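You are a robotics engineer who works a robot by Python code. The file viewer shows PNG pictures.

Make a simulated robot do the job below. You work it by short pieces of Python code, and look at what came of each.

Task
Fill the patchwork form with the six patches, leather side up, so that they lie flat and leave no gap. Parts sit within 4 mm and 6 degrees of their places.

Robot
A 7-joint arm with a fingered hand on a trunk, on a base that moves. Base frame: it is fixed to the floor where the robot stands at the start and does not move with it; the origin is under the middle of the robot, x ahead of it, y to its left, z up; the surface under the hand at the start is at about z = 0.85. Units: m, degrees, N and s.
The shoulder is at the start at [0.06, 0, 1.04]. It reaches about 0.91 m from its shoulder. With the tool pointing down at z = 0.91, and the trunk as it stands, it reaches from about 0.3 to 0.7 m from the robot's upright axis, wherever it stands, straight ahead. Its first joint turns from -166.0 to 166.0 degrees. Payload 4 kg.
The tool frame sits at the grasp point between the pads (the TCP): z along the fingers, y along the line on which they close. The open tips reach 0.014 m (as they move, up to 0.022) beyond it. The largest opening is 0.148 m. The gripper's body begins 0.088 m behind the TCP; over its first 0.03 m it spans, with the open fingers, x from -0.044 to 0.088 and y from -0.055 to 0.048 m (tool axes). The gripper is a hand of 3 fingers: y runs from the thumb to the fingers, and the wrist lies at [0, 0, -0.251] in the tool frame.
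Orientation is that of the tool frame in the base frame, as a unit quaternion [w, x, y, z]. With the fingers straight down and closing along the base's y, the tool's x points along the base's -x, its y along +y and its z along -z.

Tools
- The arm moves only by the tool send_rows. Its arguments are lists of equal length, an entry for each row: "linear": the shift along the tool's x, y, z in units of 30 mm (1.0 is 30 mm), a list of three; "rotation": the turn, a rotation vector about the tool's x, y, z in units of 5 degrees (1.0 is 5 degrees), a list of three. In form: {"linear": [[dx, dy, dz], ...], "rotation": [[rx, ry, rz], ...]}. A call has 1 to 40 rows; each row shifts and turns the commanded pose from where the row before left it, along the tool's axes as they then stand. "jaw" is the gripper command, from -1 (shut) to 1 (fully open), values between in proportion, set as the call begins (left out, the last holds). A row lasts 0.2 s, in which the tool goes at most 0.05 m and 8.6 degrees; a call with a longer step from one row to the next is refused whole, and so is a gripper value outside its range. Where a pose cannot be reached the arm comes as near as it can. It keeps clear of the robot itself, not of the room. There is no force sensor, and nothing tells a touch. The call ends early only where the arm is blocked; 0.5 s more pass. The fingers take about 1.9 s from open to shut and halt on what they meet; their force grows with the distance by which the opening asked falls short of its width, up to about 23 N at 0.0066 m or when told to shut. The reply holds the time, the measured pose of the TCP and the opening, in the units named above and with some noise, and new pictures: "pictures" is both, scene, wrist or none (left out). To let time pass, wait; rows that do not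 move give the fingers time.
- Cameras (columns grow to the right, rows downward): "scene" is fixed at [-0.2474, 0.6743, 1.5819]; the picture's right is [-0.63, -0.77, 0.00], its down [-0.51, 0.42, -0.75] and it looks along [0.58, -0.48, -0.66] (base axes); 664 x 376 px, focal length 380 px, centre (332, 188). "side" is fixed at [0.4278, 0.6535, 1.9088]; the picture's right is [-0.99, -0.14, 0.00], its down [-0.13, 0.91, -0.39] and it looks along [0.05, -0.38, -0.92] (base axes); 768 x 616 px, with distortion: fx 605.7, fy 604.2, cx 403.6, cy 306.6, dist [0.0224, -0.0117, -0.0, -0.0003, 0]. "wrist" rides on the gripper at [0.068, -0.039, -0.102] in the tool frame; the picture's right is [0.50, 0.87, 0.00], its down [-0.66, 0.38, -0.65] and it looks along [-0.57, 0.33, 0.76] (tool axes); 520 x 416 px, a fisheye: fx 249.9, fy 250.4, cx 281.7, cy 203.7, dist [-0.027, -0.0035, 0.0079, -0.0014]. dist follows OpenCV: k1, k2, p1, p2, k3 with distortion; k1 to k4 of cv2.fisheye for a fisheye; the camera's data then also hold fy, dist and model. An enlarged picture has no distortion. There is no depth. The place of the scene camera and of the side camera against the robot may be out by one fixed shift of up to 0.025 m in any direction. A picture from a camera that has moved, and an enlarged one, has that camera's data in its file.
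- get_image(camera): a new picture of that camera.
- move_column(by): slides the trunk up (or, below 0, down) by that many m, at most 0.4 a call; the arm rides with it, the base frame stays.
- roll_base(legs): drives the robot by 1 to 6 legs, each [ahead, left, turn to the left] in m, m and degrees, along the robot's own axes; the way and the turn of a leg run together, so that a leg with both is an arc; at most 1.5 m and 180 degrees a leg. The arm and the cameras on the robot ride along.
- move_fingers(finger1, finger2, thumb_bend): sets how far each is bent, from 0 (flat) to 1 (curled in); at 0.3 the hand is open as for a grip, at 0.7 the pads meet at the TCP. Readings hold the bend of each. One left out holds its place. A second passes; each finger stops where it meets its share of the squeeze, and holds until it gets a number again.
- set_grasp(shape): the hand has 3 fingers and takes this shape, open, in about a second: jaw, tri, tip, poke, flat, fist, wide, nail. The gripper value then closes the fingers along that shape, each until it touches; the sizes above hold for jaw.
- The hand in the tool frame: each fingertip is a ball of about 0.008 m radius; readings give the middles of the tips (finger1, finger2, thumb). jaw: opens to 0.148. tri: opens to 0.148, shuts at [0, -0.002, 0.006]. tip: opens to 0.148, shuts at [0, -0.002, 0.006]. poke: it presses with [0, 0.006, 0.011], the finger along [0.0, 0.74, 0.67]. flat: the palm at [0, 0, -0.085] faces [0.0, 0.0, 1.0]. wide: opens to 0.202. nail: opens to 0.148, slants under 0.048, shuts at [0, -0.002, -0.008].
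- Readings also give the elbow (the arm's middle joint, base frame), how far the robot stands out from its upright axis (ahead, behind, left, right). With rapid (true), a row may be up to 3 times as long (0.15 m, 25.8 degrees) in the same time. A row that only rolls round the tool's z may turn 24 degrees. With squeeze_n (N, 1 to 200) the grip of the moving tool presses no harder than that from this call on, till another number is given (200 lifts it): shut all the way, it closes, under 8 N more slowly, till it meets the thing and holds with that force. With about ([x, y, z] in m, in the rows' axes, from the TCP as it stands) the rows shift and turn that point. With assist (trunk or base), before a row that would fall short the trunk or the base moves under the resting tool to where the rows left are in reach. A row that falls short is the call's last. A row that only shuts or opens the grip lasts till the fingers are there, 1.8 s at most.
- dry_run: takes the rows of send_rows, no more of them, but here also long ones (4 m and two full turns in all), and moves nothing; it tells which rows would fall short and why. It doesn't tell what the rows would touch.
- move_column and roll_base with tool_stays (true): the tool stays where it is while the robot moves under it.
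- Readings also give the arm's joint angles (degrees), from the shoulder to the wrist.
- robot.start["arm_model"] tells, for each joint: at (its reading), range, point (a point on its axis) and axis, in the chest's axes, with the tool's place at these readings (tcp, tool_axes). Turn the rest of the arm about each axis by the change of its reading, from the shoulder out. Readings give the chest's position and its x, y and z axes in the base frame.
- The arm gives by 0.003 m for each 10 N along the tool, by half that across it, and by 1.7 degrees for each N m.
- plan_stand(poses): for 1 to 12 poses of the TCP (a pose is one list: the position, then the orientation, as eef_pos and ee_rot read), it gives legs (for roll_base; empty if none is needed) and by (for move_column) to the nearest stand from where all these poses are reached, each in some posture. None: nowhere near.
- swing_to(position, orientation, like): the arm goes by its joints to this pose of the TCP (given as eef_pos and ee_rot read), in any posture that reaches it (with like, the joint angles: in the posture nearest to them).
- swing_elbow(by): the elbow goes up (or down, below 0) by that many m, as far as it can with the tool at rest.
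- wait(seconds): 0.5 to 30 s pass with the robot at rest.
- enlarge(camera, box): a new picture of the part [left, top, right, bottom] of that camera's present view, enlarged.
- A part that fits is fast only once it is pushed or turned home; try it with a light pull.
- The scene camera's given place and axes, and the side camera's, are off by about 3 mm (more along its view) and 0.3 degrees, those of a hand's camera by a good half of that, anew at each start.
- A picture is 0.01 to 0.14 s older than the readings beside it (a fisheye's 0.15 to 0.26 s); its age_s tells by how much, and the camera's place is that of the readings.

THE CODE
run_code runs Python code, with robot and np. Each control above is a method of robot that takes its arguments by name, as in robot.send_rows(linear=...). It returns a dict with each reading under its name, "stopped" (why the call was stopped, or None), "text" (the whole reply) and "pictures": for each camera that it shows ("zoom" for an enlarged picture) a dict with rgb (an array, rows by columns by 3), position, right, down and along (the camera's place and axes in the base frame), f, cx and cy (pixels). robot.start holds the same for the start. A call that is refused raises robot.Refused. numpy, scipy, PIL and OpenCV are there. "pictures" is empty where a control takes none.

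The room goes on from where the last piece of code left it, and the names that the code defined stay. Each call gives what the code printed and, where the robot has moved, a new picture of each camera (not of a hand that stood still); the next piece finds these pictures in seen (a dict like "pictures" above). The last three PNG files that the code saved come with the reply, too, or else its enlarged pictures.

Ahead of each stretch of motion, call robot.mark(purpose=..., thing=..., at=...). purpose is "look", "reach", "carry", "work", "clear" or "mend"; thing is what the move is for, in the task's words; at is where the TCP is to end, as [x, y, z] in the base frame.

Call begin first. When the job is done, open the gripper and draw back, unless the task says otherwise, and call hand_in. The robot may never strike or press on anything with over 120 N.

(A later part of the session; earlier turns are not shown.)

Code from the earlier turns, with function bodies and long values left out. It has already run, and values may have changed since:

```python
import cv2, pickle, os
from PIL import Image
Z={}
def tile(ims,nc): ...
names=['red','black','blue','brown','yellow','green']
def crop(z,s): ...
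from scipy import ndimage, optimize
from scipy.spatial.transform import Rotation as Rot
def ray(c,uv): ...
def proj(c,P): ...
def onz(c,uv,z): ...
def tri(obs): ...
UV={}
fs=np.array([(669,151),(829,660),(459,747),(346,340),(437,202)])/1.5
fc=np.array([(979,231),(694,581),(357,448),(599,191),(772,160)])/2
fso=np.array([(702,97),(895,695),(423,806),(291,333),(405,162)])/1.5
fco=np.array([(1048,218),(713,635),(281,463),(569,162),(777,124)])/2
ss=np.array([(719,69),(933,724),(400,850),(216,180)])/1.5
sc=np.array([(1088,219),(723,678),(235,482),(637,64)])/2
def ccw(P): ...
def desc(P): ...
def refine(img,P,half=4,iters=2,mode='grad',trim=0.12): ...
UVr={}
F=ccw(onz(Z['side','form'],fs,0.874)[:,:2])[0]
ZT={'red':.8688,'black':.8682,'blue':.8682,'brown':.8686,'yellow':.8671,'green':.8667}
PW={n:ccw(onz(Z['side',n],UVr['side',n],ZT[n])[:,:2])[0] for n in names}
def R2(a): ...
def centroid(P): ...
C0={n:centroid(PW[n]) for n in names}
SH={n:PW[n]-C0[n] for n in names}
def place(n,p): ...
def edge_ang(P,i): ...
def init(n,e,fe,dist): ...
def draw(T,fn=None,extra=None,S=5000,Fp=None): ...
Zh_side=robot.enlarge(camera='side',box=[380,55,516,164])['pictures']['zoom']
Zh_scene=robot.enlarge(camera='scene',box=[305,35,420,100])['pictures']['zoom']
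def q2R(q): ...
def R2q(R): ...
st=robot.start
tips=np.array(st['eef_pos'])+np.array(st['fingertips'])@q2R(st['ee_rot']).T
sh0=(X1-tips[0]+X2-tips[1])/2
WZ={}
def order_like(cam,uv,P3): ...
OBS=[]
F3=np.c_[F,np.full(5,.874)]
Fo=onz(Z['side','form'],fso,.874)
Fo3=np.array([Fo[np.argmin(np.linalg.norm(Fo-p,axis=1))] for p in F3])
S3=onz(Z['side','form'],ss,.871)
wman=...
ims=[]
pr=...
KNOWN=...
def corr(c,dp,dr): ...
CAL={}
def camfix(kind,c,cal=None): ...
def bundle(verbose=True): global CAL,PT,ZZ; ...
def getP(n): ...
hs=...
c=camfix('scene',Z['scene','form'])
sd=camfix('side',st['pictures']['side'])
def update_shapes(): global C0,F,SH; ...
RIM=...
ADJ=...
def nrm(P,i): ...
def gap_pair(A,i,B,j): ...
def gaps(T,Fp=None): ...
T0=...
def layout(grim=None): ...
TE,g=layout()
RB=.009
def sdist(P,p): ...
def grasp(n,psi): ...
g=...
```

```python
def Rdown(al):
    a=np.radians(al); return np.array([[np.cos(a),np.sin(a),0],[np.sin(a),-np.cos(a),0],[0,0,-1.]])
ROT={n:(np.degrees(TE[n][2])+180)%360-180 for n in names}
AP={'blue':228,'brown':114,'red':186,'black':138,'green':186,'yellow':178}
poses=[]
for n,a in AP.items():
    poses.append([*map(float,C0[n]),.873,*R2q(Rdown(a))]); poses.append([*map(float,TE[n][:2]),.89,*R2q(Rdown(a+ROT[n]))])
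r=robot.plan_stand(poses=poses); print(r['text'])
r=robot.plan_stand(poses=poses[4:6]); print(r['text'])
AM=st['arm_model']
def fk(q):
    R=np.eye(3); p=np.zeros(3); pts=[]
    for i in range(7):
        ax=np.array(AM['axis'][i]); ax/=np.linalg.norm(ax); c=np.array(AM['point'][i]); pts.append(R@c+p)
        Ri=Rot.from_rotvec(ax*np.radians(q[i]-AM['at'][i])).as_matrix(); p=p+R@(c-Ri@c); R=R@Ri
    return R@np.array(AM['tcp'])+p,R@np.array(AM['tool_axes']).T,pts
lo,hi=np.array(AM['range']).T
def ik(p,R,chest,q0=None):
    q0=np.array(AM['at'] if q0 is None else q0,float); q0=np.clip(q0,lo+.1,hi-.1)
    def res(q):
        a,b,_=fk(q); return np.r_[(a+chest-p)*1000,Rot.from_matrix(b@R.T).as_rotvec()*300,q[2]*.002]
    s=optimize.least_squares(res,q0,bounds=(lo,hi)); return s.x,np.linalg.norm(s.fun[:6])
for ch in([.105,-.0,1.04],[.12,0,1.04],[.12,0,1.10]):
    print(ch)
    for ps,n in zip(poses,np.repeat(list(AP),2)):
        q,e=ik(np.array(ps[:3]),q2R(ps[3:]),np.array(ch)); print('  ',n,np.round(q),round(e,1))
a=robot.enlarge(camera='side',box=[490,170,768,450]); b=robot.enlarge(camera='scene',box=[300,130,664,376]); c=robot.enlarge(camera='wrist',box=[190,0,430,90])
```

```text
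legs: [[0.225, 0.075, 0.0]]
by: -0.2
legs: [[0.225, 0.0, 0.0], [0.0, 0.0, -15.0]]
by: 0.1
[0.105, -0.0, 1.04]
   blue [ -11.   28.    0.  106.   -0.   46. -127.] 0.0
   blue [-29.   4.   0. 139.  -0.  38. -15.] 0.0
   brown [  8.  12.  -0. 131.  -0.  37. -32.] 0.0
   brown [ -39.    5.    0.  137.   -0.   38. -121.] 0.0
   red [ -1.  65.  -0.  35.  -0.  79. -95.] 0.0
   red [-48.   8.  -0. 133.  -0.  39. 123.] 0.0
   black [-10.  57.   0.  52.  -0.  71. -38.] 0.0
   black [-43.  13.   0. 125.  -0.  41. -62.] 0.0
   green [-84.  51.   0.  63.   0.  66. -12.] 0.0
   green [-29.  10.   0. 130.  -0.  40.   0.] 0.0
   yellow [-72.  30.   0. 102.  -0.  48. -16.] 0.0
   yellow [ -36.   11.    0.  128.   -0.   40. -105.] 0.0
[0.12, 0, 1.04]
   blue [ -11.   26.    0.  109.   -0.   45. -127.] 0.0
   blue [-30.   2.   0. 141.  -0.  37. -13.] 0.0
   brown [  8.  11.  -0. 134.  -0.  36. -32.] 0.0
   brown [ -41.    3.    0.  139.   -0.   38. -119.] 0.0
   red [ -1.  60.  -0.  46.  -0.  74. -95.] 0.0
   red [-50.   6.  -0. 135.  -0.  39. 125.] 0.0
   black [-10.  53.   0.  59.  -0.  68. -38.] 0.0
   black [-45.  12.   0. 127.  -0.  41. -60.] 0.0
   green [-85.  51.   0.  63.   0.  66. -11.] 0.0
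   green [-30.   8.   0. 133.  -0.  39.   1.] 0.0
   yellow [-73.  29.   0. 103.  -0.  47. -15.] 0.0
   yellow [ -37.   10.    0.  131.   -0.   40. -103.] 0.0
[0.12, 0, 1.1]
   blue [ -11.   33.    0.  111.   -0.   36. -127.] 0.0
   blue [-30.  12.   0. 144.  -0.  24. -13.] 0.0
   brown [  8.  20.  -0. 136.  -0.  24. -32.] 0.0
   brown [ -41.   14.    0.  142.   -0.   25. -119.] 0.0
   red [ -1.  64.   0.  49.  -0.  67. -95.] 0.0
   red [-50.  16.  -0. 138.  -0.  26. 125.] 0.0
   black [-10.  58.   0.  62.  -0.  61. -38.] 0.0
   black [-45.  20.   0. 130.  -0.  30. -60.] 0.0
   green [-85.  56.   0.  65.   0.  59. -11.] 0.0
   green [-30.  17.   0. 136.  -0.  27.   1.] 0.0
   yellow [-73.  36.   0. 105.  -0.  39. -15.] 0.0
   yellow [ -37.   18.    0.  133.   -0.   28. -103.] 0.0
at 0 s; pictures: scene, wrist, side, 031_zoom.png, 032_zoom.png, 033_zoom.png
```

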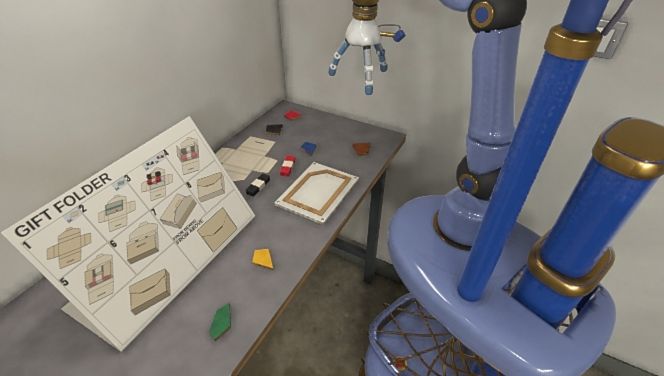

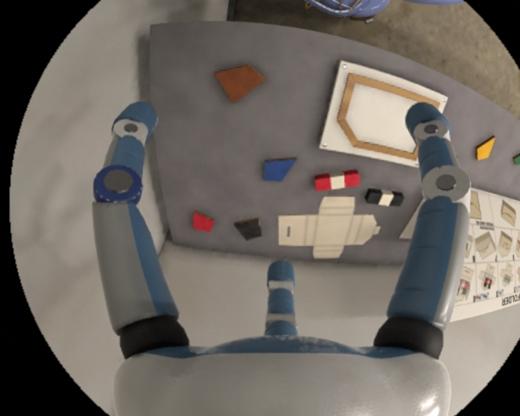

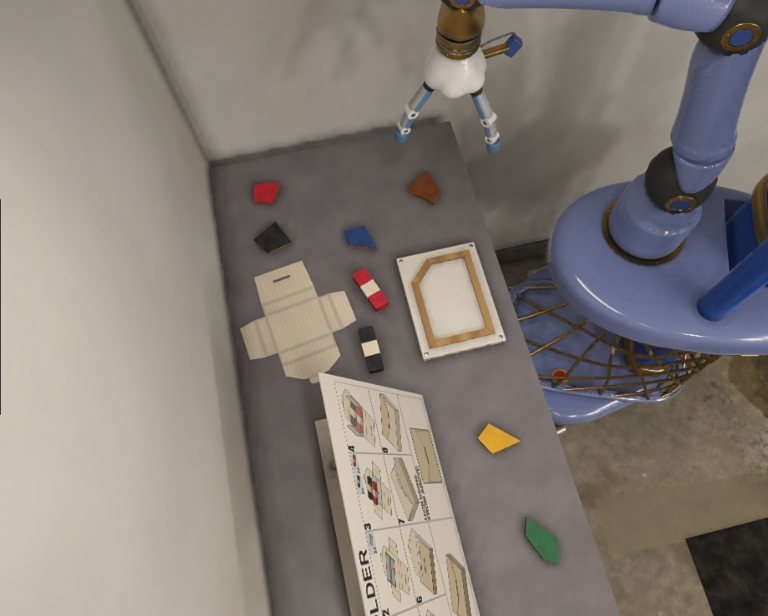

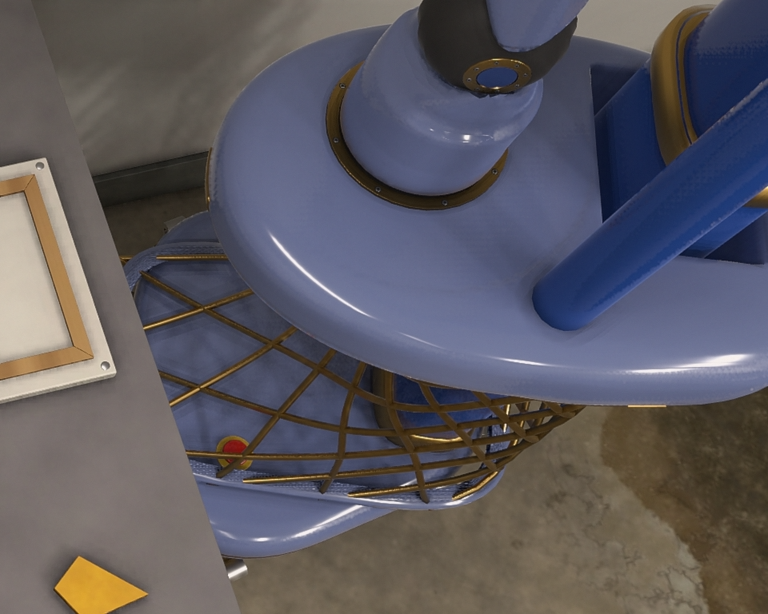

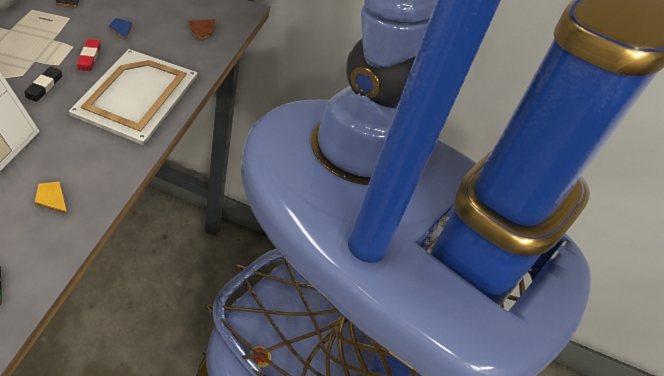

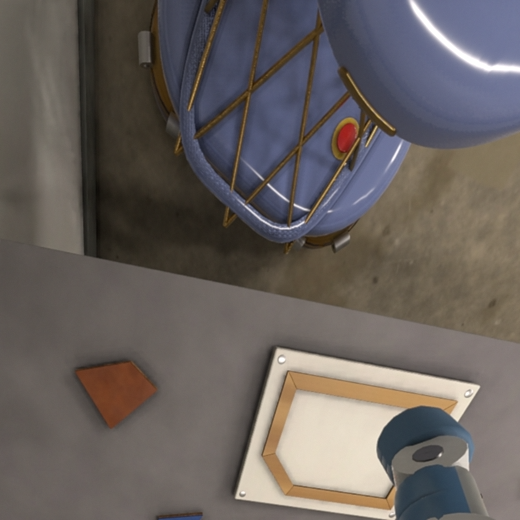

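```python
nT=np.array([.936,.353])
za=camfix('side',a['pictures']['zoom']); zb=camfix('scene',b['pictures']['zoom']); zc=camfix('wrist',c['pictures']['zoom'])
pa=[(207,180),(210,215),(222,250),(245,285),(280,318),(330,348),(400,372),(215,130),(240,90)]
pb=[(241,165),(244,140),(258,118),(285,104),(245,195),(262,235),(295,275)]
pc=[(322,30),(335,65),(360,105),(395,133),(440,147),(480,146)]
for z in(.78,.8,.82,.84,.86):
    print(z,[ (round((onz(cc,p,z)[:,:2]@nT).max(),3), round(onz(cc,p,z)[:,0].max(),3)) for cc,p in((za,pa),(zb,pb),(zc,pc))])
print('table edge',onz(sd,[(451,122),(610,614),(520,335)],.8517)[:,:2]@nT)
print('basket front',[onz(zc,[(228,224),(288,252),(178,152)],z) for z in (.35,.45)])
print('base',onz(zc,[(145,48),(340,243),(172,125)],.08))
print('leg foot',onz(zb,[(213,232)],0), 'leg top',onz(zb,[(225,85)],.75))
print('pole',tri([(za,(566,305)),(zb,(367,246))]))
print('wall foot',onz(zc,[(97,10),(97,240)],0.0))
```

```text
0.78 [(np.float64(0.23), np.float64(0.226)), (np.float64(0.259), np.float64(0.277)), (np.float64(0.231), np.float64(0.223))]
0.8 [(np.float64(0.237), np.float64(0.23)), (np.float64(0.253), np.float64(0.264)), (np.float64(0.236), np.float64(0.23))]
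0.82 [(np.float64(0.244), np.float64(0.234)), (np.float64(0.247), np.float64(0.252)), (np.float64(0.241), np.float64(0.237))]
0.84 [(np.float64(0.252), np.float64(0.238)), (np.float64(0.241), np.float64(0.239)), (np.float64(0.247), np.float64(0.244))]
0.86 [(np.float64(0.259), np.float64(0.242)), (np.float64(0.235), np.float64(0.226)), (np.float64(0.252), np.float64(0.251))]
table edge [0.3507 0.3507 0.3499]
basket front [array([[ 0.2782,  0.002 ,  0.35  ],
       [ 0.2517,  0.1214,  0.35  ],
       [ 0.2513, -0.1179,  0.35  ]]), array([[ 0.2906, -0.0018,  0.45  ],
       [ 0.2671,  0.1041,  0.45  ],
       [ 0.2667, -0.1083,  0.45  ]])]
base [[ 0.1309 -0.2618  0.08  ]
 [ 0.1346  0.2665  0.08  ]
 [ 0.1847 -0.1727  0.08  ]]
leg foot [[ 0.5066 -0.163   0.    ]] leg top [[ 0.4131 -0.0463  0.75  ]]
pole (array([-0.0573,  0.1543,  0.8764]), np.float64(0.0009660043365946086))
wall foot [[ 0.1224 -0.3781  0.    ]
 [ 0.4287 -0.2607  0.    ]]
at 0 s; pictures: none, as the robot has not moved
```

```python
plate=np.vstack([onz(za,pa+[(480,392),(560,402),(650,405),(730,398)],.828),onz(zb,pb,.828),onz(zc,pc,.828)])[:,:2]
print(np.round(plate,3).tolist())
tT=np.array([-.353,.936])
base=np.array([(0.131,-.262),(.185,-.173),(.29,0),(.267,-.11),(0,-.27),(-.15,-.25),(-.285,0),(-.25,-.15)])
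gred=C0['red']
for h in(0,-10,-20,-30,-40,10):
    Rh=R2(np.radians(h)); sp=((plate@Rh.T)@nT).max(); sb=-((base@Rh.T)@tT).min()
    ax=(.35-.022-sp)*nT+(-.397+.035+sb)*tT; sh=ax+Rh@[.06,0]
    print(h,round(sp,3),round(sb,3),ax,'red',round(np.linalg.norm(gred-sh),4),'green',round(np.linalg.norm(C0['green']-sh),4))
r=robot.dry_run(linear=[[-(0.705-.456)/.03,0,(1.1357-.873)/.03]],rotation=[[0,0,0]]); print(r['text'])
r=robot.dry_run(linear=[[-(0.712-.456)/.03,0,(1.1357-.873)/.03]],rotation=[[0,0,0]]); print(r['text'])
r=robot.dry_run(linear=[[-(0.718-.456)/.03,0,(1.1357-.873)/.03]],rotation=[[0,0,0]]); print(r['text'])
```

```text
[[0.236, 0.051], [0.231, 0.086], [0.219, 0.119], [0.198, 0.151], [0.167, 0.178], [0.123, 0.2], [0.064, 0.214], [0.231, -0.002], [0.209, -0.048], [-0.003, 0.223], [-0.07, 0.223], [-0.145, 0.215], [-0.213, 0.2], [0.186, 0.147], [0.224, 0.101], [0.247, 0.04], [0.24, -0.027], [0.137, 0.188], [0.067, 0.223], [-0.009, 0.237], [0.232, -0.015], [0.237, 0.003], [0.24, 0.031], [0.236, 0.064], [0.223, 0.1], [0.207, 0.125]]
0 0.247 0.291 [ 0.1004 -0.0375] red 0.6519 green 0.6335
-10 0.25 0.292 [ 0.098  -0.0376] red 0.656 green 0.6443
-20 0.248 0.284 [ 0.102  -0.0447] red 0.6564 green 0.6613
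-30 0.243 0.276 [ 0.1095 -0.0503] red 0.6553 green 0.676
-40 0.237 0.287 [ 0.1119 -0.0383] red 0.6584 green 0.6729
10 0.25 0.282 [ 0.1014 -0.0475] red 0.6517 green 0.633
every row is in reach
fingertips at the last pose, as now bent (base frame): [[0.634, 0.048, 0.867], [0.776, 0.048, 0.867], [0.705, -0.075, 0.867]]
every row is in reach
fingertips at the last pose, as now bent (base frame): [[0.641, 0.048, 0.867], [0.783, 0.048, 0.867], [0.712, -0.075, 0.867]]
every row is in reach
fingertips at the last pose, as now bent (base frame): [[0.647, 0.048, 0.867], [0.789, 0.048, 0.867], [0.718, -0.075, 0.867]]
at 0 s; pictures: scene, wrist, side
```

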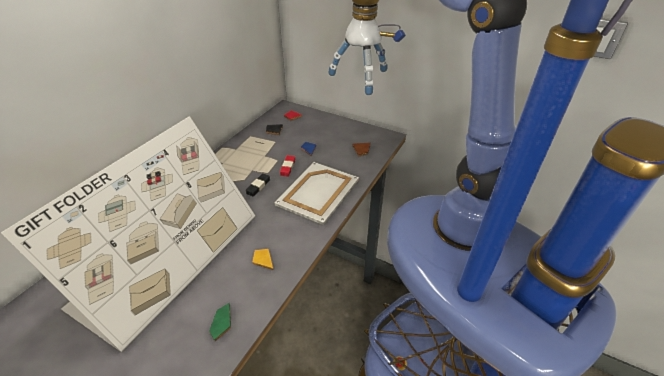

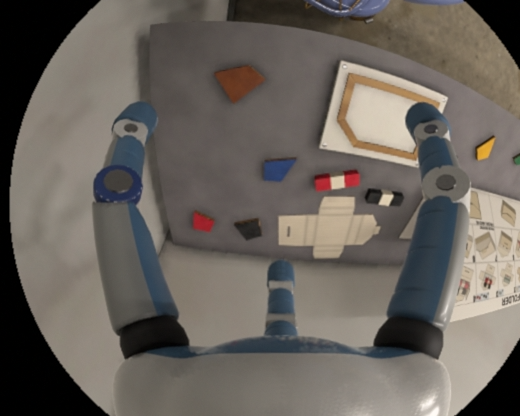

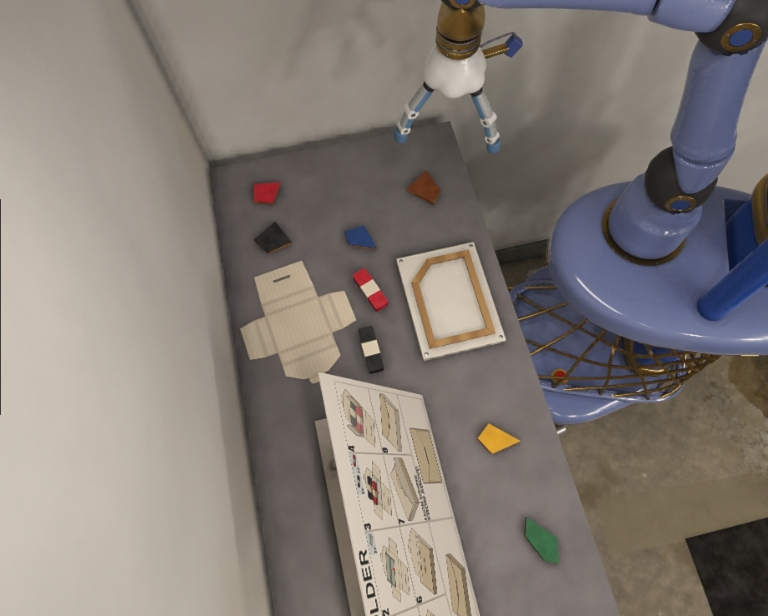

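```python
robot.mark(purpose='reach',thing='the blue patch (step up to the table so that all six patches are in reach)',at=[0.558,-0.028,1.136])
r=robot.roll_base(legs=[[0.102,-0.035,0]]); print(r['text']); last=r
```

```text
t: 1.4
eef_pos: [0.5566, -0.028, 1.1349]
ee_rot: [0.0, 0.001, 1.0, 0.0]
finger_gap: 0.1477
shape: jaw
bend: [0.3, 0.3, 0.3]
fingertips: [[0.071, 0.0412, 0.0055], [-0.0706, 0.0408, 0.0055], [-0.0002, -0.0816, 0.0056]]
joint angles: [1.1, 5.9, 2.4, 87.8, -0.2, 86.3, -88.8]
elbow: [0.229, -0.035, 1.3704]
trunk travel left (down, up): [-0.475, 0.115]
robot x, y, heading: [0.1006, -0.0369, 0.2]
stands out: [0.538, 0.333, 0.342, 0.298]
chest position: [0.1011, -0.0337, 1.0397]
chest axes: [[1.0, -0.0001, 0.0003], [0.0001, 1.0, -0.0001], [-0.0003, 0.0001, 1.0]]
at 1 s; pictures: scene, wrist, side
```

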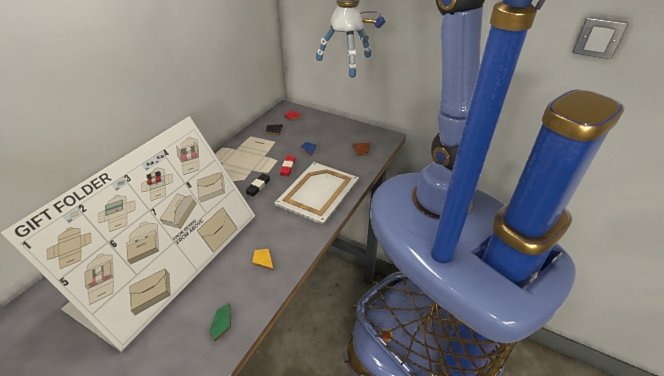

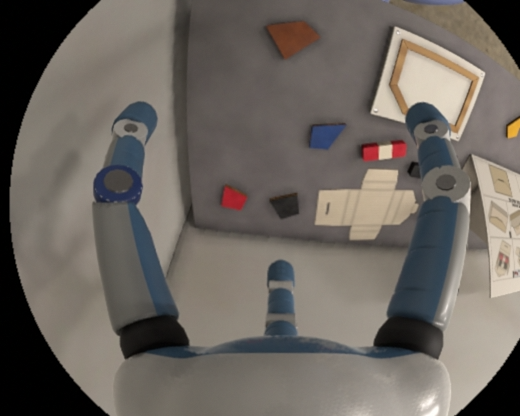

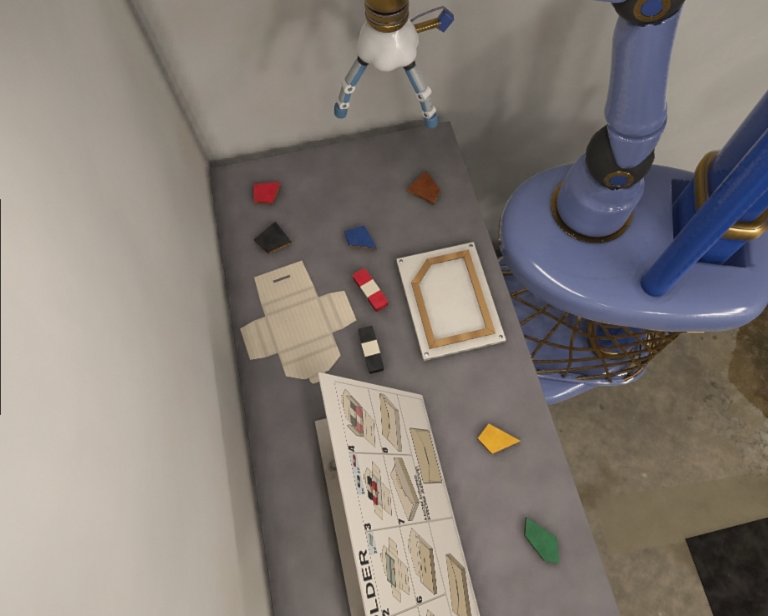

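```python
for i in range(4):
    g=robot.get_image(camera='wrist'); print(list(g.keys()) if i==0 else '',g['pictures']['wrist']['position'],g['pictures']['wrist']['along'],g.get('eef_pos'))
from scipy.interpolate import splprep, splev
CMD={'p':np.array([.5570,-.0278,1.1353]),'R':Rdown(180.1),'al':180.1}
def to_rows(poses,p0=None,R0=None):
    p=CMD['p'] if p0 is None else p0; R=CMD['R'] if R0 is None else R0; lin=[];rot=[]
    for pn,Rn in poses:
        lin.append((R.T@(pn-p)/.03).tolist()); rot.append((np.degrees(Rot.from_matrix(R.T@Rn).as_rotvec())/5).tolist()); p,R=pn,Rn
    return lin,rot
def Rpose(al,tilt=(0,0)): return Rot.from_rotvec([np.radians(tilt[0]),np.radians(tilt[1]),0]).as_matrix()@Rdown(al)
CMD['tilt']=np.zeros(2)
def path(ctrl,al1,tilt1=(0,0),vmax=.04,wmax=7.8,nmin=3,rot_span=(0,1),ramp=.25):
    """Bezier through control points (first = present command), eased; yaw turns on the way"""
    C=np.array([CMD['p']]+[np.array(c,float) for c in ctrl]); u=np.linspace(0,1,400)
    from math import comb
    k=len(C)-1; B=sum(comb(k,i)*(u**i*(1-u)**(k-i))[:,None]*C[i] for i in range(k+1))
    s=np.r_[0,np.cumsum(np.linalg.norm(np.diff(B,axis=0),axis=1))]+u*1e-9; L=s[-1]; al0=CMD['al']; t0=CMD['tilt']; t1=np.array(tilt1,float)
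    def ease(t):
        t=np.clip(t,0,1); v=1/(1-ramp); return np.where(t<ramp,v*t*t/(2*ramp),np.where(t>1-ramp,1-v*(1-t)**2/(2*ramp),v*(t-ramp/2)))
    for N in range(nmin,41):
        t=np.arange(N+1)/N; e=ease(t); er=ease((t-rot_span[0])/(rot_span[1]-rot_span[0]))
        P=np.c_[[np.interp(e*L,s,B[:,j]) for j in range(3)]].T; A=al0+er*(al1-al0)
        if np.linalg.norm(np.diff(P,axis=0),axis=1).max()<=vmax and np.abs(np.diff(A)).max()<=wmax: break
    return [(P[i],Rpose(A[i],t0+er[i]*(t1-t0))) for i in range(1,N+1)],al1,t1
def go(pa,jaw=None,dry=False,extra=0,**kw):
    global last
    poses,al,tl=pa; poses=poses+[poses[-1]]*extra; lin,rot=to_rows(poses)
    if dry: print(len(lin),robot.dry_run(linear=lin,rotation=rot)['text']); return
    if jaw is not None: kw['jaw']=float(jaw)
    r=robot.send_rows(linear=lin,rotation=rot,**kw); last=r
    CMD.update(p=poses[-1][0],R=poses[-1][1],al=al,tilt=tl); rep(r); return r
def rep(r):
    R=q2R(r['ee_rot']); print('t',r['t'],'stopped',r['stopped'],'pos',r['eef_pos'],'err mm',np.round((np.array(r['eef_pos'])-CMD['p'])*1000,1),'rot err',np.round(np.degrees(Rot.from_matrix(R@CMD['R'].T).as_rotvec()),2))
    print('  gap',r['finger_gap'],'bend',r['bend'],'tips',r['fingertips'],'\n  joints',r['joint angles'],'chest',r['chest position'])
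    extra=[l for l in r['text'].split('\n') if l.split(':')[0] not in r]
    if extra: print('  ',extra)
go(path([(.7,0,1.0),(*C0['red'],.95),(*C0['red'],.873)],186),dry=True)
for x in(.816,.822,.83): go(path([(.7,0,1.0),(x,.008,.95),(x,.008,.873)],186),dry=True)
g=grasp('blue',np.radians(78)); print(g); pb=C0['blue']+g['c']
go(path([(pb[0],pb[1],1.03),(pb[0],pb[1],.90)],228),dry=True); print(pb)
```

```text
['stopped', 'text', 'taken', 'pictures'] [ 0.4907 -0.0654  1.2382] [ 0.5666  0.3262 -0.7567] None
 [ 0.4907 -0.0654  1.2382] [ 0.5666  0.3262 -0.7567] None
 [ 0.4907 -0.0654  1.2382] [ 0.5666  0.3262 -0.7567] None
 [ 0.4907 -0.0654  1.2382] [ 0.5666  0.3262 -0.7567] None
13 every row is in reach
fingertips at the last pose, as now bent (base frame): [[0.736, 0.041, 0.868], [0.877, 0.056, 0.868], [0.82, -0.074, 0.868]]
13 every row is in reach
fingertips at the last pose, as now bent (base frame): [[0.742, 0.041, 0.868], [0.883, 0.056, 0.868], [0.825, -0.074, 0.868]]
13 would fall short: row 11 (row 11: the arm is stretched; short by 0.009 m and 0.0 degrees; the last pose is in reach with the trunk moved by 0.05 m; with assist the robot looks for a place from which the rows are in reach)
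fingertips at the last pose, as now bent (base frame): [[0.748, 0.041, 0.867], [0.889, 0.056, 0.867], [0.831, -0.074, 0.867]]
13 would fall short: row 11 (row 11: the arm is stretched; short by 0.03 m and 0.0 degrees; no clear posture reaches the last pose from here; it does with the base 0.1 m ahead and 0.0 to the left; it does with the tool turned by [2.0, -15.0, 0.0] degrees about the base axes; with assist the robot looks for a place from which the rows are in reach)
fingertips at the last pose, as now bent (base frame): [[0.756, 0.041, 0.868], [0.897, 0.056, 0.868], [0.839, -0.074, 0.868]]
{'c': array([ 0.003 , -0.0024]), 'r': np.float64(0.03122016398131083), 'edges': [0, 1, 2], 'margin': [np.float64(0.008658686110201473), np.float64(0.026005450588553247), np.float64(0.011347556540040254)], 'dev': [np.float64(12.517441492831713), np.float64(17.26807297740102), np.float64(22.146104425827914)], 'fa': np.float64(1.1978530666941831), 'Q': array([[ 0.0095,  0.0191],
       [-0.0194, -0.0069],
       [ 0.0222, -0.0152]]), 'tips': array([[ 0.0095,  0.0281],
       [-0.0267, -0.0121],
       [ 0.0262, -0.0233]])}
10 every row is in reach
fingertips at the last pose, as now bent (base frame): [[0.531, 0.058, 0.895], [0.626, 0.163, 0.895], [0.67, 0.028, 0.895]]
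[0.6089 0.0832]
at 1 s; pictures: scene, wrist, side
```

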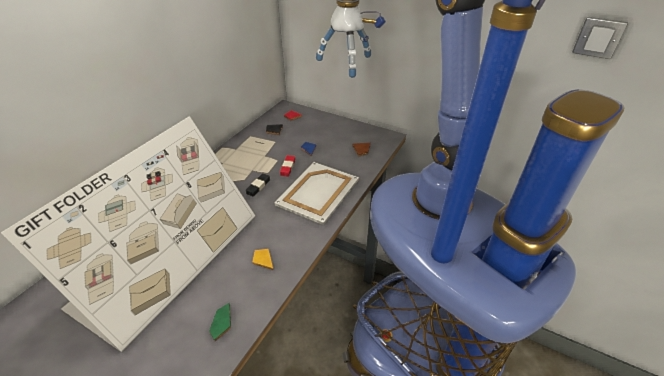

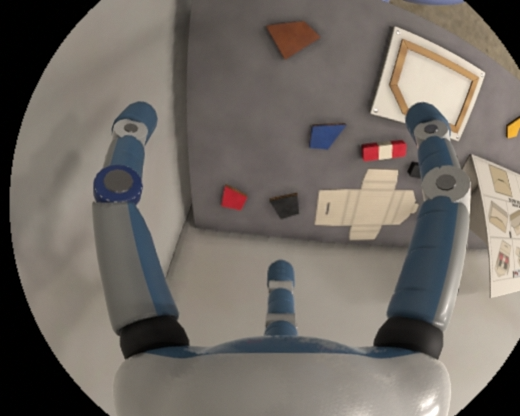

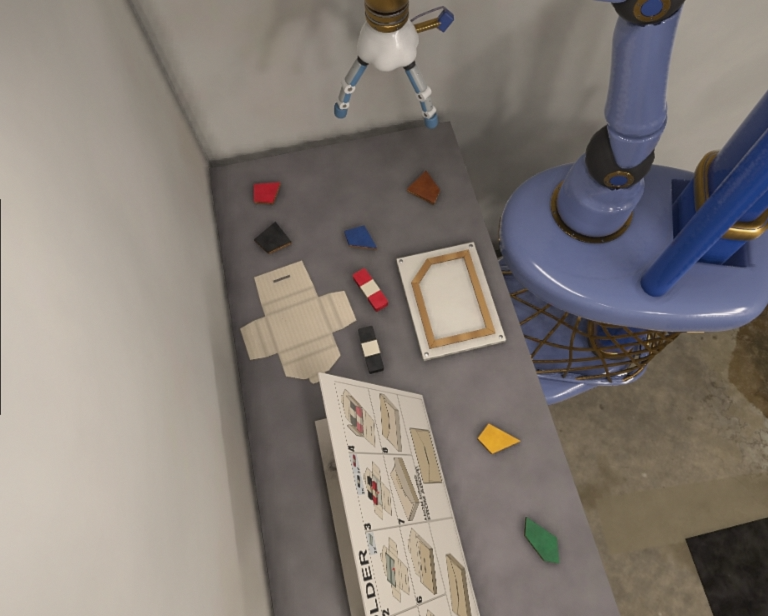

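```python
def zoom_at(cam,P3,margin=1.35,minw=None):
    base_=robot.get_image(camera=cam)['pictures'][cam]; H,W=base_['rgb'].shape[:2]
    uv=proj(camfix(cam,base_),P3); c=(uv.min(0)+uv.max(0))/2; hw=(uv.max(0)-uv.min(0))/2*margin
    asp={'wrist':1,'side':614/768,'scene':376/664}[cam]; w=max(hw[0],hw[1]/asp,minw or {'wrist':44,'side':64,'scene':55}[cam])
    box=[int(max(0,c[0]-w)),int(max(0,c[1]-w*asp)),int(min(W,c[0]+w)),int(min(H,c[1]+w*asp))]
    return robot.enlarge(camera=cam,box=box)['pictures']['zoom']
W1={n:zoom_at('wrist',getP(n)) for n in('red','black','blue','brown','S')}
PAIRS=[(np.array(st['eef_pos']),st['ee_rot'],st['pictures']['wrist'])]
def camR(c):
    U,_,Vt=np.linalg.svd(np.array([c['right'],c['down'],c['along']]).T); return U@Vt
PAIRS.append((np.array(last['eef_pos']),last['ee_rot'],robot.get_image(camera='wrist')['pictures']['wrist']))
def jawfor(r): return -1+2*(2*(r-.008))/.148
robot.mark(purpose='reach',thing='the blue patch',at=[float(pb[0]),float(pb[1]),0.866])
r=go(path([(pb[0],pb[1],1.03),(pb[0],pb[1],.895)],228,rot_span=(0,.85)),jaw=jawfor(.038))
PAIRS.append((np.array(r['eef_pos']),r['ee_rot'],robot.get_image(camera='wrist')['pictures']['wrist']))
for p,q,c in PAIRS: print(q2R(q).T@(c['position']-p))
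H1={cam:zoom_at(cam,np.vstack([getP('blue'),getP('blue')+[0,0,.04]]),margin=1.9) for cam in('wrist','side','scene')}
```

```text
t 3.9 stopped None pos [0.6092, 0.0828, 0.8948] err mm [ 0.3 -0.4 -0.2] rot err [0.16 0.2  0.01]
  gap 0.0593 bend [0.54, 0.54, 0.54] tips [[0.0333, 0.0189, 0.0062], [-0.0323, 0.0184, 0.0058], [0.0006, -0.0375, 0.0061]] 
  joints [-5.1, 28.3, 12.5, 101.1, -7.4, 51.5, -117.3] chest [0.1012, -0.0337, 1.0397]
[ 0.0664 -0.0386 -0.1024]
[ 0.0658 -0.0375 -0.1033]
[ 0.0659 -0.0395 -0.1014]
at 4 s; pictures: scene, wrist, side, 065_zoom.png, 067_zoom.png, 069_zoom.png
```

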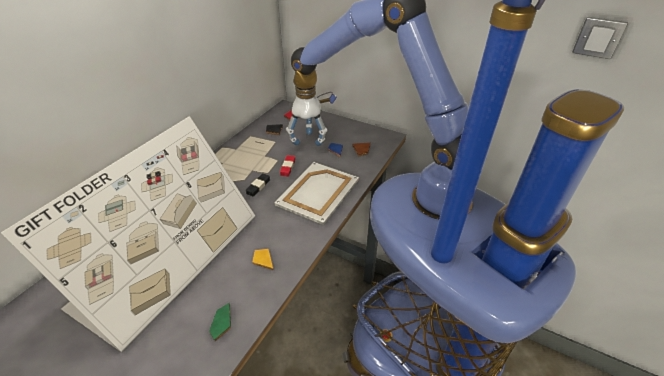

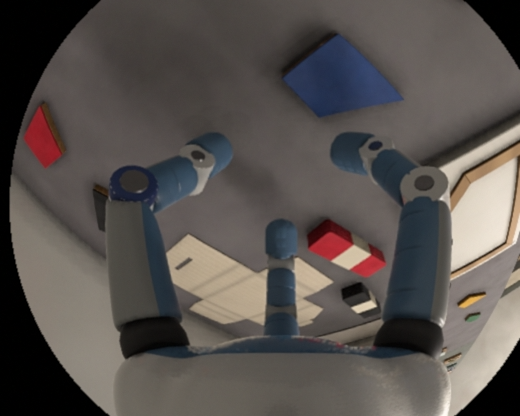

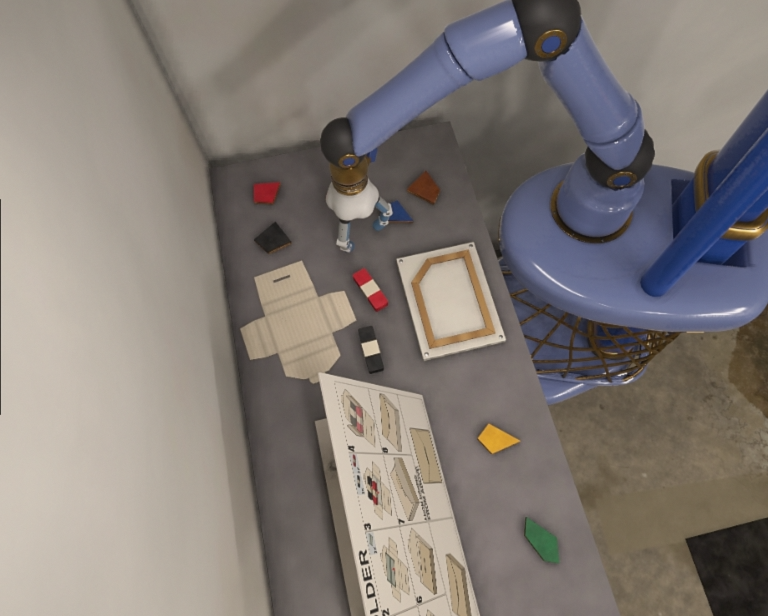

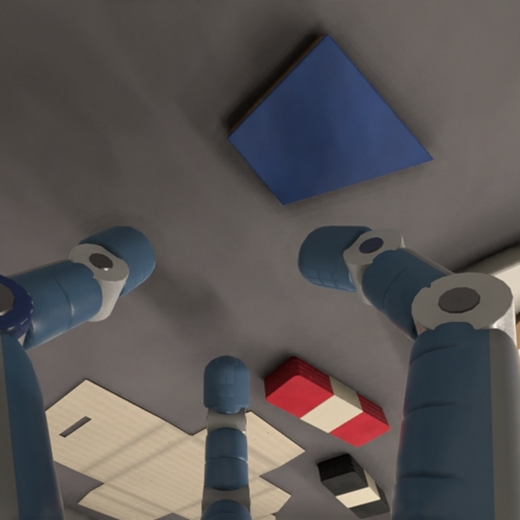

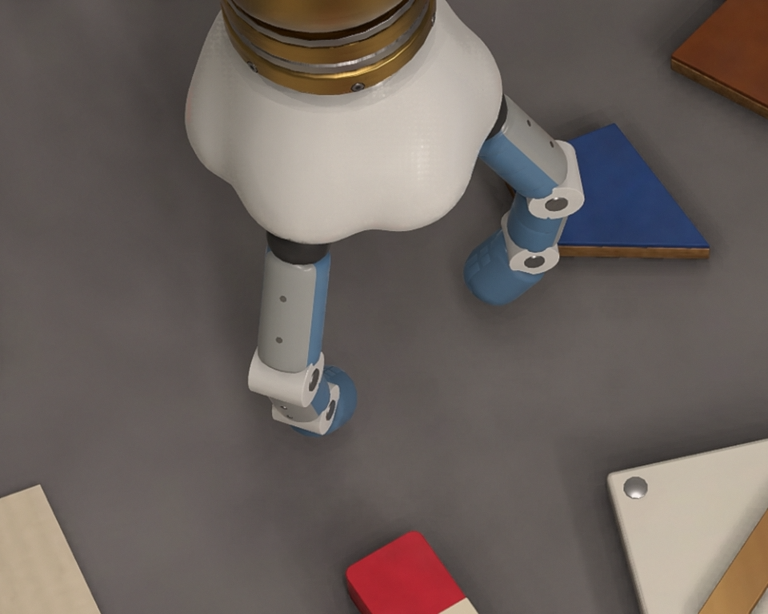

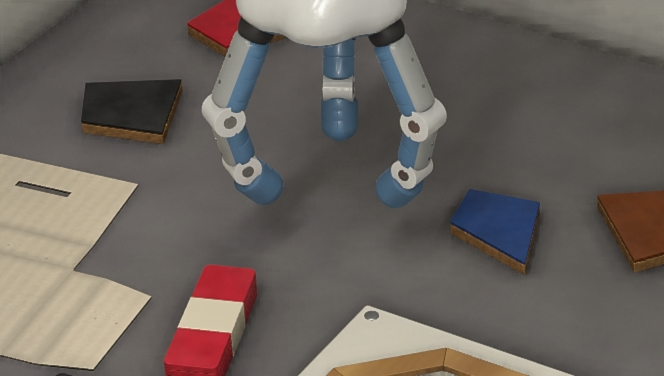

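```python
def edge_pts(img,a,b,nr,half,mode='first',n=24,trim=.1,sig=.8):
    ts=np.linspace(trim,1-trim,n); s=np.arange(-half-2,half+2.01,0.25); L=np.linalg.norm(b-a); d=(b-a)/L
    w=max(1,min(4,L*(1-2*trim)/n/2)); prof=0
    for o in np.linspace(-w,w,5):
        pts=a+ts[:,None,None]*(b-a)+s[None,:,None]*nr+o*d
        prof=prof+np.stack([ndimage.map_coordinates(img[...,k],[pts[...,1],pts[...,0]],order=1,mode='constant',cval=np.nan) for k in range(3)],-1)/5
    out=[]
    for t,p in zip(ts,prof):
        if np.isnan(p).any(): continue
        g=np.linalg.norm(ndimage.gaussian_filter1d(p,sig*4,axis=0,order=1,mode='nearest'),axis=1)*4
        pk=[j for j in range(8,len(s)-8) if g[j]>=g[j-1] and g[j]>g[j+1]]
        if not pk: continue
        m=max(g[j] for j in pk)
        if m<2.0: continue
        j=[j for j in pk if g[j]>=max(2.0,.22*m)][0] if mode=='first' else max(pk,key=lambda j:g[j])
        dj=(g[j-1]-g[j+1])/(2*(g[j-1]-2*g[j]+g[j+1])+1e-12)
        out.append((a+t*(b-a)+(s[j]+dj*.25)*nr,p[max(0,j-12)]))
    return out
REFC={'red':(170,32,45),'black':(40,38,37),'blue':(42,62,112),'brown':(105,54,30),'yellow':(222,162,50),'green':(58,112,70)}
def colok(n,c):
    r,g,b=c
    if n=='red': return r>2.2*g and r>2*b and r>60
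    if n=='blue': return b>1.2*r and b>1.38*g
    if n=='green': return g>1.3*r and g>1.2*b
    if n=='yellow': return r>120 and g>1.8*b and r>1.15*g
    if n=='brown': return r>1.45*g and g>1.15*b and r<150
    if n=='black': return max(c)<68 and abs(r-b)<12
    if n=='F': return r>1.15*g and g>1.25*b and r>70
    return True
def poly_pts(n,z,P3,half,edges=None,inward=False):
    img=z['rgb'].astype(float); uv=proj(z,P3); cen=uv.mean(0); res=[]
    for i in (edges if edges is not None else range(len(P3))):
        a,b=uv[i],uv[(i+1)%len(uv)]; d=(b-a)/np.linalg.norm(b-a); nr=np.array([d[1],-d[0]])
        if (nr@(a-cen)<0)!=inward: nr=-nr
        for p,c in edge_pts(img,a,b,nr,half):
            if colok(n,c): res.append((i,p))
    return res
def pose3(n,x):
    P=np.c_[SH[n]@R2(x[2]).T,np.zeros(len(SH[n]))]
    return P@Rot.from_rotvec([x[4],x[5],0]).as_matrix().T+[x[0],x[1],x[3]]
def lres(z,P3,pts):
    if not pts: return np.zeros(0)
    uv=proj(z,P3); I=np.array([i for i,_ in pts]); Q=np.array([p for _,p in pts]); a=uv[I]; d=uv[(I+1)%len(uv)]-a; d/=np.linalg.norm(d,axis=1)[:,None]
    return (Q-a)[:,0]*d[:,1]-(Q-a)[:,1]*d[:,0]
def fit_piece(n,cams,x0,free=(0,1,2),halves=(10,5,3,2.5),prior=None,show=None):
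    x=np.array(x0,float); free=list(free)
    for h in halves:
        PTS=[poly_pts(n,z,pose3(n,x),h) for z in cams]
        def res(y):
            xx=x.copy(); xx[free]=y; P3=pose3(n,xx); r=[lres(z,P3,p)/.5 for z,p in zip(cams,PTS)]
            r.append((xx-x0)[free]/(np.array(prior if prior is not None else [.02,.02,.5,.01,.1,.1])[free]))
            return np.concatenate(r)
        s=optimize.least_squares(res,x[free],loss='cauchy',f_scale=max(1,h/2.5),x_scale=1e-3); x[free]=s.x
    info=[(len(p),round(float(np.median(np.abs(lres(z,pose3(n,x),p)))),2) if p else None) for z,p in zip(cams,PTS)]
    if show:
        Image.fromarray(tile([overlay(z,[pose3(n,x)],p) for z,p in zip(cams,PTS)],len(cams))).save(show)
    return x,info,PTS
def overlay(z,polys,pts=(),size=700,pad=40):
    uv=np.vstack([proj(z,P) for P in polys]); lo_=uv.min(0)-pad; w=(uv.max(0)+pad-lo_).max(); k=size/w
    M=np.array([[k,0,-k*lo_[0]],[0,k,-k*lo_[1]]]); im=cv2.warpAffine(z['rgb'],M,(size,size),flags=cv2.INTER_CUBIC)
    f=lambda p:np.round((np.array(p)-lo_)*k*16).astype(np.int32)
    for P in polys:
        for p in proj(z,P): cv2.circle(im,tuple(f(p).tolist()),40,(0,255,255),-1,cv2.LINE_AA,4)
    for _,p in pts: cv2.circle(im,tuple(f(p).tolist()),16,(255,255,0),-1,cv2.LINE_AA,4)
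    return im
zw=camfix('wrist',H1['wrist'])
Pn=onz(zw,[(328,35),(433,159),(283,205),(229,137)],ZZ['patch']); print(Pn); desc(Pn[:,:2])
def match(n,Pn):
    Pn=ccw(Pn[:,:2])[0]; c=centroid(Pn); best=None
    for k in range(len(Pn)):
        Q=np.roll(Pn,k,0)-c; S=SH[n]; a=np.arctan2((S[:,0]*Q[:,1]-S[:,1]*Q[:,0]).sum(),(S*Q).sum()); e=np.abs(S@R2(a).T-Q).max()
        if best is None or e<best[0]: best=(e,a)
    print('match err',best[0]); return np.r_[c,best[1],ZZ['patch'],0,0]
xb=match('blue',Pn); print(xb)
for cam in H1:
    x,info,_=fit_piece('blue',[camfix(cam,H1[cam])],xb); print(cam,x,info)
x,info,_=fit_piece('blue',[camfix(cam,H1[cam]) for cam in H1],xb,free=(0,1,2,3),show='a.png'); print(x,info)
for n in names:
    if n=='blue': continue
    z=camfix('side',zoom_at('side',getP(n))); x,info,_=fit_piece(n,[z],np.r_[C0[n],0,ZZ['patch'],0,0]); print(n,(x[:2]-C0[n])*1000,np.degrees(x[2]),info)
```

```text
[[0.5659 0.0135 0.8603]
 [0.53   0.0556 0.8603]
 [0.584  0.0611 0.8603]
 [0.5997 0.0339 0.8603]]
  area 1855 len [31.5 54.3 55.2 39.5] ang [ 91.  114.1  55.4  99.5]
match err 0.0012594143476531358
[0.5677 0.041  0.0883 0.8603 0.     0.    ]
wrist [0.567  0.0413 0.0865 0.8603 0.     0.    ] [(56, 0.18)]
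side [0.5677 0.041  0.0883 0.8603 0.     0.    ] [(0, None)]
scene [ 0.5762  0.0349 -0.2075  0.8603  0.      0.    ] [(16, 0.7)]
[0.5671 0.042  0.0908 0.8563 0.     0.    ] [(96, 0.14), (1, 0.97), (4, 0.44)]
red [ 0.1336 -0.1057] 0.06722378267826136 [(96, 0.14)]
black [ 0.1474 -0.2877] -0.14538983228084598 [(96, 0.18)]
brown [ 0.2688 -0.2535] -0.09484826410239969 [(96, 0.2)]
yellow [-0.0622  0.0174] -0.0410686010631893 [(96, 0.08)]
green [-0.0616 -0.1509] -0.059468522345088204 [(120, 0.27)]
at 4 s; pictures: none, as the robot has not moved
```

```python
def corners_from(n,z,P3,halves=(8,4,2.5),inward=False):
    """free corners from line fits; z is a corrected camera"""
    uv=proj(z,P3); img=z['rgb'].astype(float); m=len(uv); ok=[False]*m
    for h in halves:
        cen=uv.mean(0); lines=[]
        for i in range(m):
            a,b=uv[i],uv[(i+1)%m]; d=(b-a)/np.linalg.norm(b-a); nr=np.array([d[1],-d[0]])
            if (nr@(a-cen)<0)!=inward: nr=-nr
            p=np.array([q for q,c in edge_pts(img,a,b,nr,h) if colok(n,c)])
            ok[i]=len(p)>=10
            if ok[i]:
                t=(p-a)@d/np.linalg.norm(b-a); o=(p-a)@nr; w=1/np.maximum(np.abs(o-np.median(o)),.5)
                for _ in range(8): co=np.polyfit(t,o,1,w=w); w=1/np.maximum(np.abs(o-np.polyval(co,t)),.3)
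                ok[i]=np.median(np.abs(o-np.polyval(co,t)))<.5
                lines.append((a+co[1]*nr,b+(co[0]+co[1])*nr))
            else: lines.append((a,b))
        Q=[]
        for i in range(m):
            (a,b),(c,d)=lines[i-1],lines[i]; t=np.linalg.solve(np.array([b-a,c-d]).T,c-a); Q.append(a+t[0]*(b-a))
        uv=np.array(Q)
    return uv,[ok[i-1] and ok[i] for i in range(m)]
def marks(z,uv,size=600,pad=30):
    uv=np.array(uv); lo_=uv.min(0)-pad; w=(uv.max(0)+pad-lo_).max(); k=size/w
    im=cv2.warpAffine(z['rgb'],np.array([[k,0,-k*lo_[0]],[0,k,-k*lo_[1]]]),(size,size),flags=cv2.INTER_CUBIC)
    for p in uv: cv2.circle(im,tuple(np.round((p-lo_)*k*16).astype(int).tolist()),36,(0,255,255),-1,cv2.LINE_AA,4)
    return im
ims=[]
for n in('red','black','blue','brown'):
    z=camfix('wrist',W1[n]); uv,ok=corners_from(n,z,getP(n)); print(n,ok,np.round(uv-proj(z,getP(n)),1).tolist()); ims.append(marks(z,uv))
    for i in range(4):
        if ok[i]: OBS.append(('wrist',1,W1[n],uv[i],(n,i),.7))
Pb2=pose3('blue',x_b:=np.array([0.5671,0.042,0.0908,0.8563,0,0]))
uv,ok=corners_from('blue',zw,Pb2); ims.append(marks(zw,uv)); print(ok)
for i in range(4): OBS.append(('wrist',2,H1['wrist'],uv[i],('blue2',i),.5))
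zs=camfix('scene',H1['scene']); man=order_like(zs,np.array([(471,189),(540,202),(525,263),(450,224)]),Pb2)
uv,ok=corners_from('blue',zs,onz(zs,man,.86),halves=(3,2.5)); ims.append(marks(zs,uv)); print(ok,uv-man)
for i in range(4): OBS.append(('scene',None,H1['scene'],uv[i],('blue2',i),1.))
zd=camfix('side',H1['side']); pr=proj(zd,Pb2)
for p in((614,124),(709,247)):
    OBS.append(('side',None,H1['side'],np.array(p,float),('blue2',int(np.argmin(np.linalg.norm(pr-p,axis=1)))),1.2))
Image.fromarray(tile(ims,3)).save('g.png')
W2={'S':zoom_at('wrist',getP('Fo')),'red':zoom_at('wrist',getP('red'))}
Image.fromarray(tile([cv2.resize(z['rgb'],None,fx=2,fy=2,interpolation=cv2.INTER_CUBIC) for z in(W1['S'],W2['S'])],2)).save('h.png')
```

```text
red [np.True_, np.True_, np.True_, np.True_] [[-2.1, 3.5], [-2.1, 4.2], [-2.4, 4.2], [-1.9, 3.8]]
black [np.True_, np.True_, np.True_, np.True_] [[-1.4, 3.7], [-1.9, 3.9], [-0.9, 4.3], [-2.0, 4.3]]
blue [np.True_, np.True_, np.True_, np.True_] [[-3.6, 2.5], [-4.0, 3.3], [-1.4, 3.1], [-1.1, 2.6]]
brown [np.True_, np.True_, np.True_, np.True_] [[-1.4, 3.6], [-1.4, 2.8], [-3.0, 2.9], [-2.7, 2.5]]
[np.True_, np.True_, np.True_, np.True_]
code19:8: RuntimeWarning: invalid value encountered in divide
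  a,b=uv[i],uv[(i+1)%m]; d=(b-a)/np.linalg.norm(b-a); nr=np.array([d[1],-d[0]])
code18:3: RuntimeWarning: invalid value encountered in divide
  ts=np.linspace(trim,1-trim,n); s=np.arange(-half-2,half+2.01,0.25); L=np.linalg.norm(b-a); d=(b-a)/L
Traceback (most recent call last):
  File "code19", line 37, in <module>
    uv,ok=corners_from('blue',zs,onz(zs,man,.86),halves=(3,2.5)); ims.append(marks(zs,uv)); print(ok,uv-man)
          ~~~~~~~~~~~~^^^^^^^^^^^^^^^^^^^^^^^^^^^^^^^^^^^^^^^^^^
  File "code19", line 20, in corners_from
    (a,b),(c,d)=lines[i-1],lines[i]; t=np.linalg.solve(np.array([b-a,c-d]).T,c-a); Q.append(a+t[0]*(b-a))
                                       ~~~~~~~~~~~~~~~^^^^^^^^^^^^^^^^^^^^^^^^^^^
numpy.linalg.LinAlgError: Singular matrix
at 4 s; pictures: none, as the robot has not moved
```

```python
zs=camfix('scene',H1['scene']); zd=camfix('side',H1['side'])
print(proj(zs,Pb2)); print(onz(zs,[(471,189),(540,202),(525,263),(450,224)],.86))
print(proj(zd,Pb2)); print(onz(zd,[(614,124),(709,247)],.86)); print(Pb2)
R=q2R(last['ee_rot']); tp=np.array(last['eef_pos'])+np.array(last['fingertips'])@R.T
print(tp); print(proj(zs,tp)); print(proj(zd,tp)); print(proj(zw,tp))
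H2={cam:zoom_at(cam,np.vstack([Pb2,Pb2+[0,0,.02]]),margin=1.9) for cam in('wrist','side','scene')}
Image.fromarray(tile([overlay(camfix(c,H2[c]),[Pb2],pad=120) for c in H2],3)).save('i.png')
```

```text
[[394.2518 223.9574]
 [466.2685 266.478 ]
 [484.7842 205.7282]
 [415.4142 191.7881]]
[[ 0.5785  0.0126  0.86  ]
 [ 0.5446 -0.0087  0.86  ]
 [ 0.5067  0.0344  0.86  ]
 [ 0.5599  0.0426  0.86  ]]
[[467.3606 298.5153]
 [636.7519 303.7806]
 [544.0936 177.3016]
 [430.1771 219.3093]]
[[ 0.5447 -0.0078  0.86  ]
 [ 0.5072  0.0349  0.86  ]]
[[0.5835 0.0628 0.8563]
 [0.5281 0.0572 0.8563]
 [0.5653 0.0136 0.8563]
 [0.6003 0.0347 0.8563]]
[[0.5729 0.0707 0.8887]
 [0.6171 0.1191 0.8891]
 [0.6366 0.0573 0.8885]]
[[393.1418 188.4112]
 [270.5171 184.4156]
 [341.3764 129.2679]]
[[491.5702 272.8897]
 [329.0094 388.5164]
 [301.8209 213.7861]]
[[328.9946 257.7254]
 [229.4555 372.8548]
 [136.4502 257.3232]]
at 4 s; pictures: none, as the robot has not moved
```

```python
print([H2[c]['age_s'] for c in H2])
OBS=[o for o in OBS if o[4][0]!='blue2' and o[1]!=1]
r=robot.wait(seconds=0.5); last=r; rep(r)
PAIRS=PAIRS[:1]+[(np.array(r['eef_pos']),r['ee_rot'],robot.get_image(camera='wrist')['pictures']['wrist'])]
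print(PAIRS[-1][2]['position'],H1['wrist']['position'])
xb=match('blue',onz(zs,[(471,189),(540,202),(525,263),(450,224)],.86)); print(xb)
Pb2=pose3('blue',xb)
H2={cam:zoom_at(cam,np.vstack([Pb2,Pb2+[0,0,.01]]),margin=1.5) for cam in('wrist','side','scene')}
for cam in H2:
    x,info,_=fit_piece('blue',[camfix(cam,H2[cam])],xb); print(cam,x,info)
x,info,_=fit_piece('blue',[camfix(cam,H2[cam]) for cam in H2],xb,free=(0,1,2,3),show='j.png'); print(x,info)
```

```text
[0.232, 0.014, 0.032]
t 4.5 stopped None pos [0.6092, 0.0828, 0.895] err mm [ 0.3 -0.4  0. ] rot err [0.16 0.2  0.01]
  gap 0.0597 bend [0.54, 0.54, 0.54] tips [[0.0333, 0.0189, 0.0062], [-0.0323, 0.0184, 0.0058], [0.0006, -0.0375, 0.0061]] 
  joints [-5.1, 28.3, 12.5, 101.2, -7.4, 51.4, -117.3] chest [0.1013, -0.0337, 1.0397]
[0.5947 0.0071 0.9962] [0.5948 0.0071 0.996 ]
match err 0.001386957260182009
[0.5455 0.0202 0.1175 0.8603 0.     0.    ]
wrist [0.5481 0.0203 0.1043 0.8603 0.     0.    ] [(77, 0.17)]
side [0.5463 0.0199 0.1059 0.8603 0.     0.    ] [(56, 0.08)]
scene [0.5462 0.0199 0.1077 0.8603 0.     0.    ] [(96, 0.13)]
[0.5467 0.0195 0.1107 0.8597 0.     0.    ] [(72, 0.92), (56, 0.5), (96, 0.11)]
at 4 s; pictures: scene, wrist, side
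```

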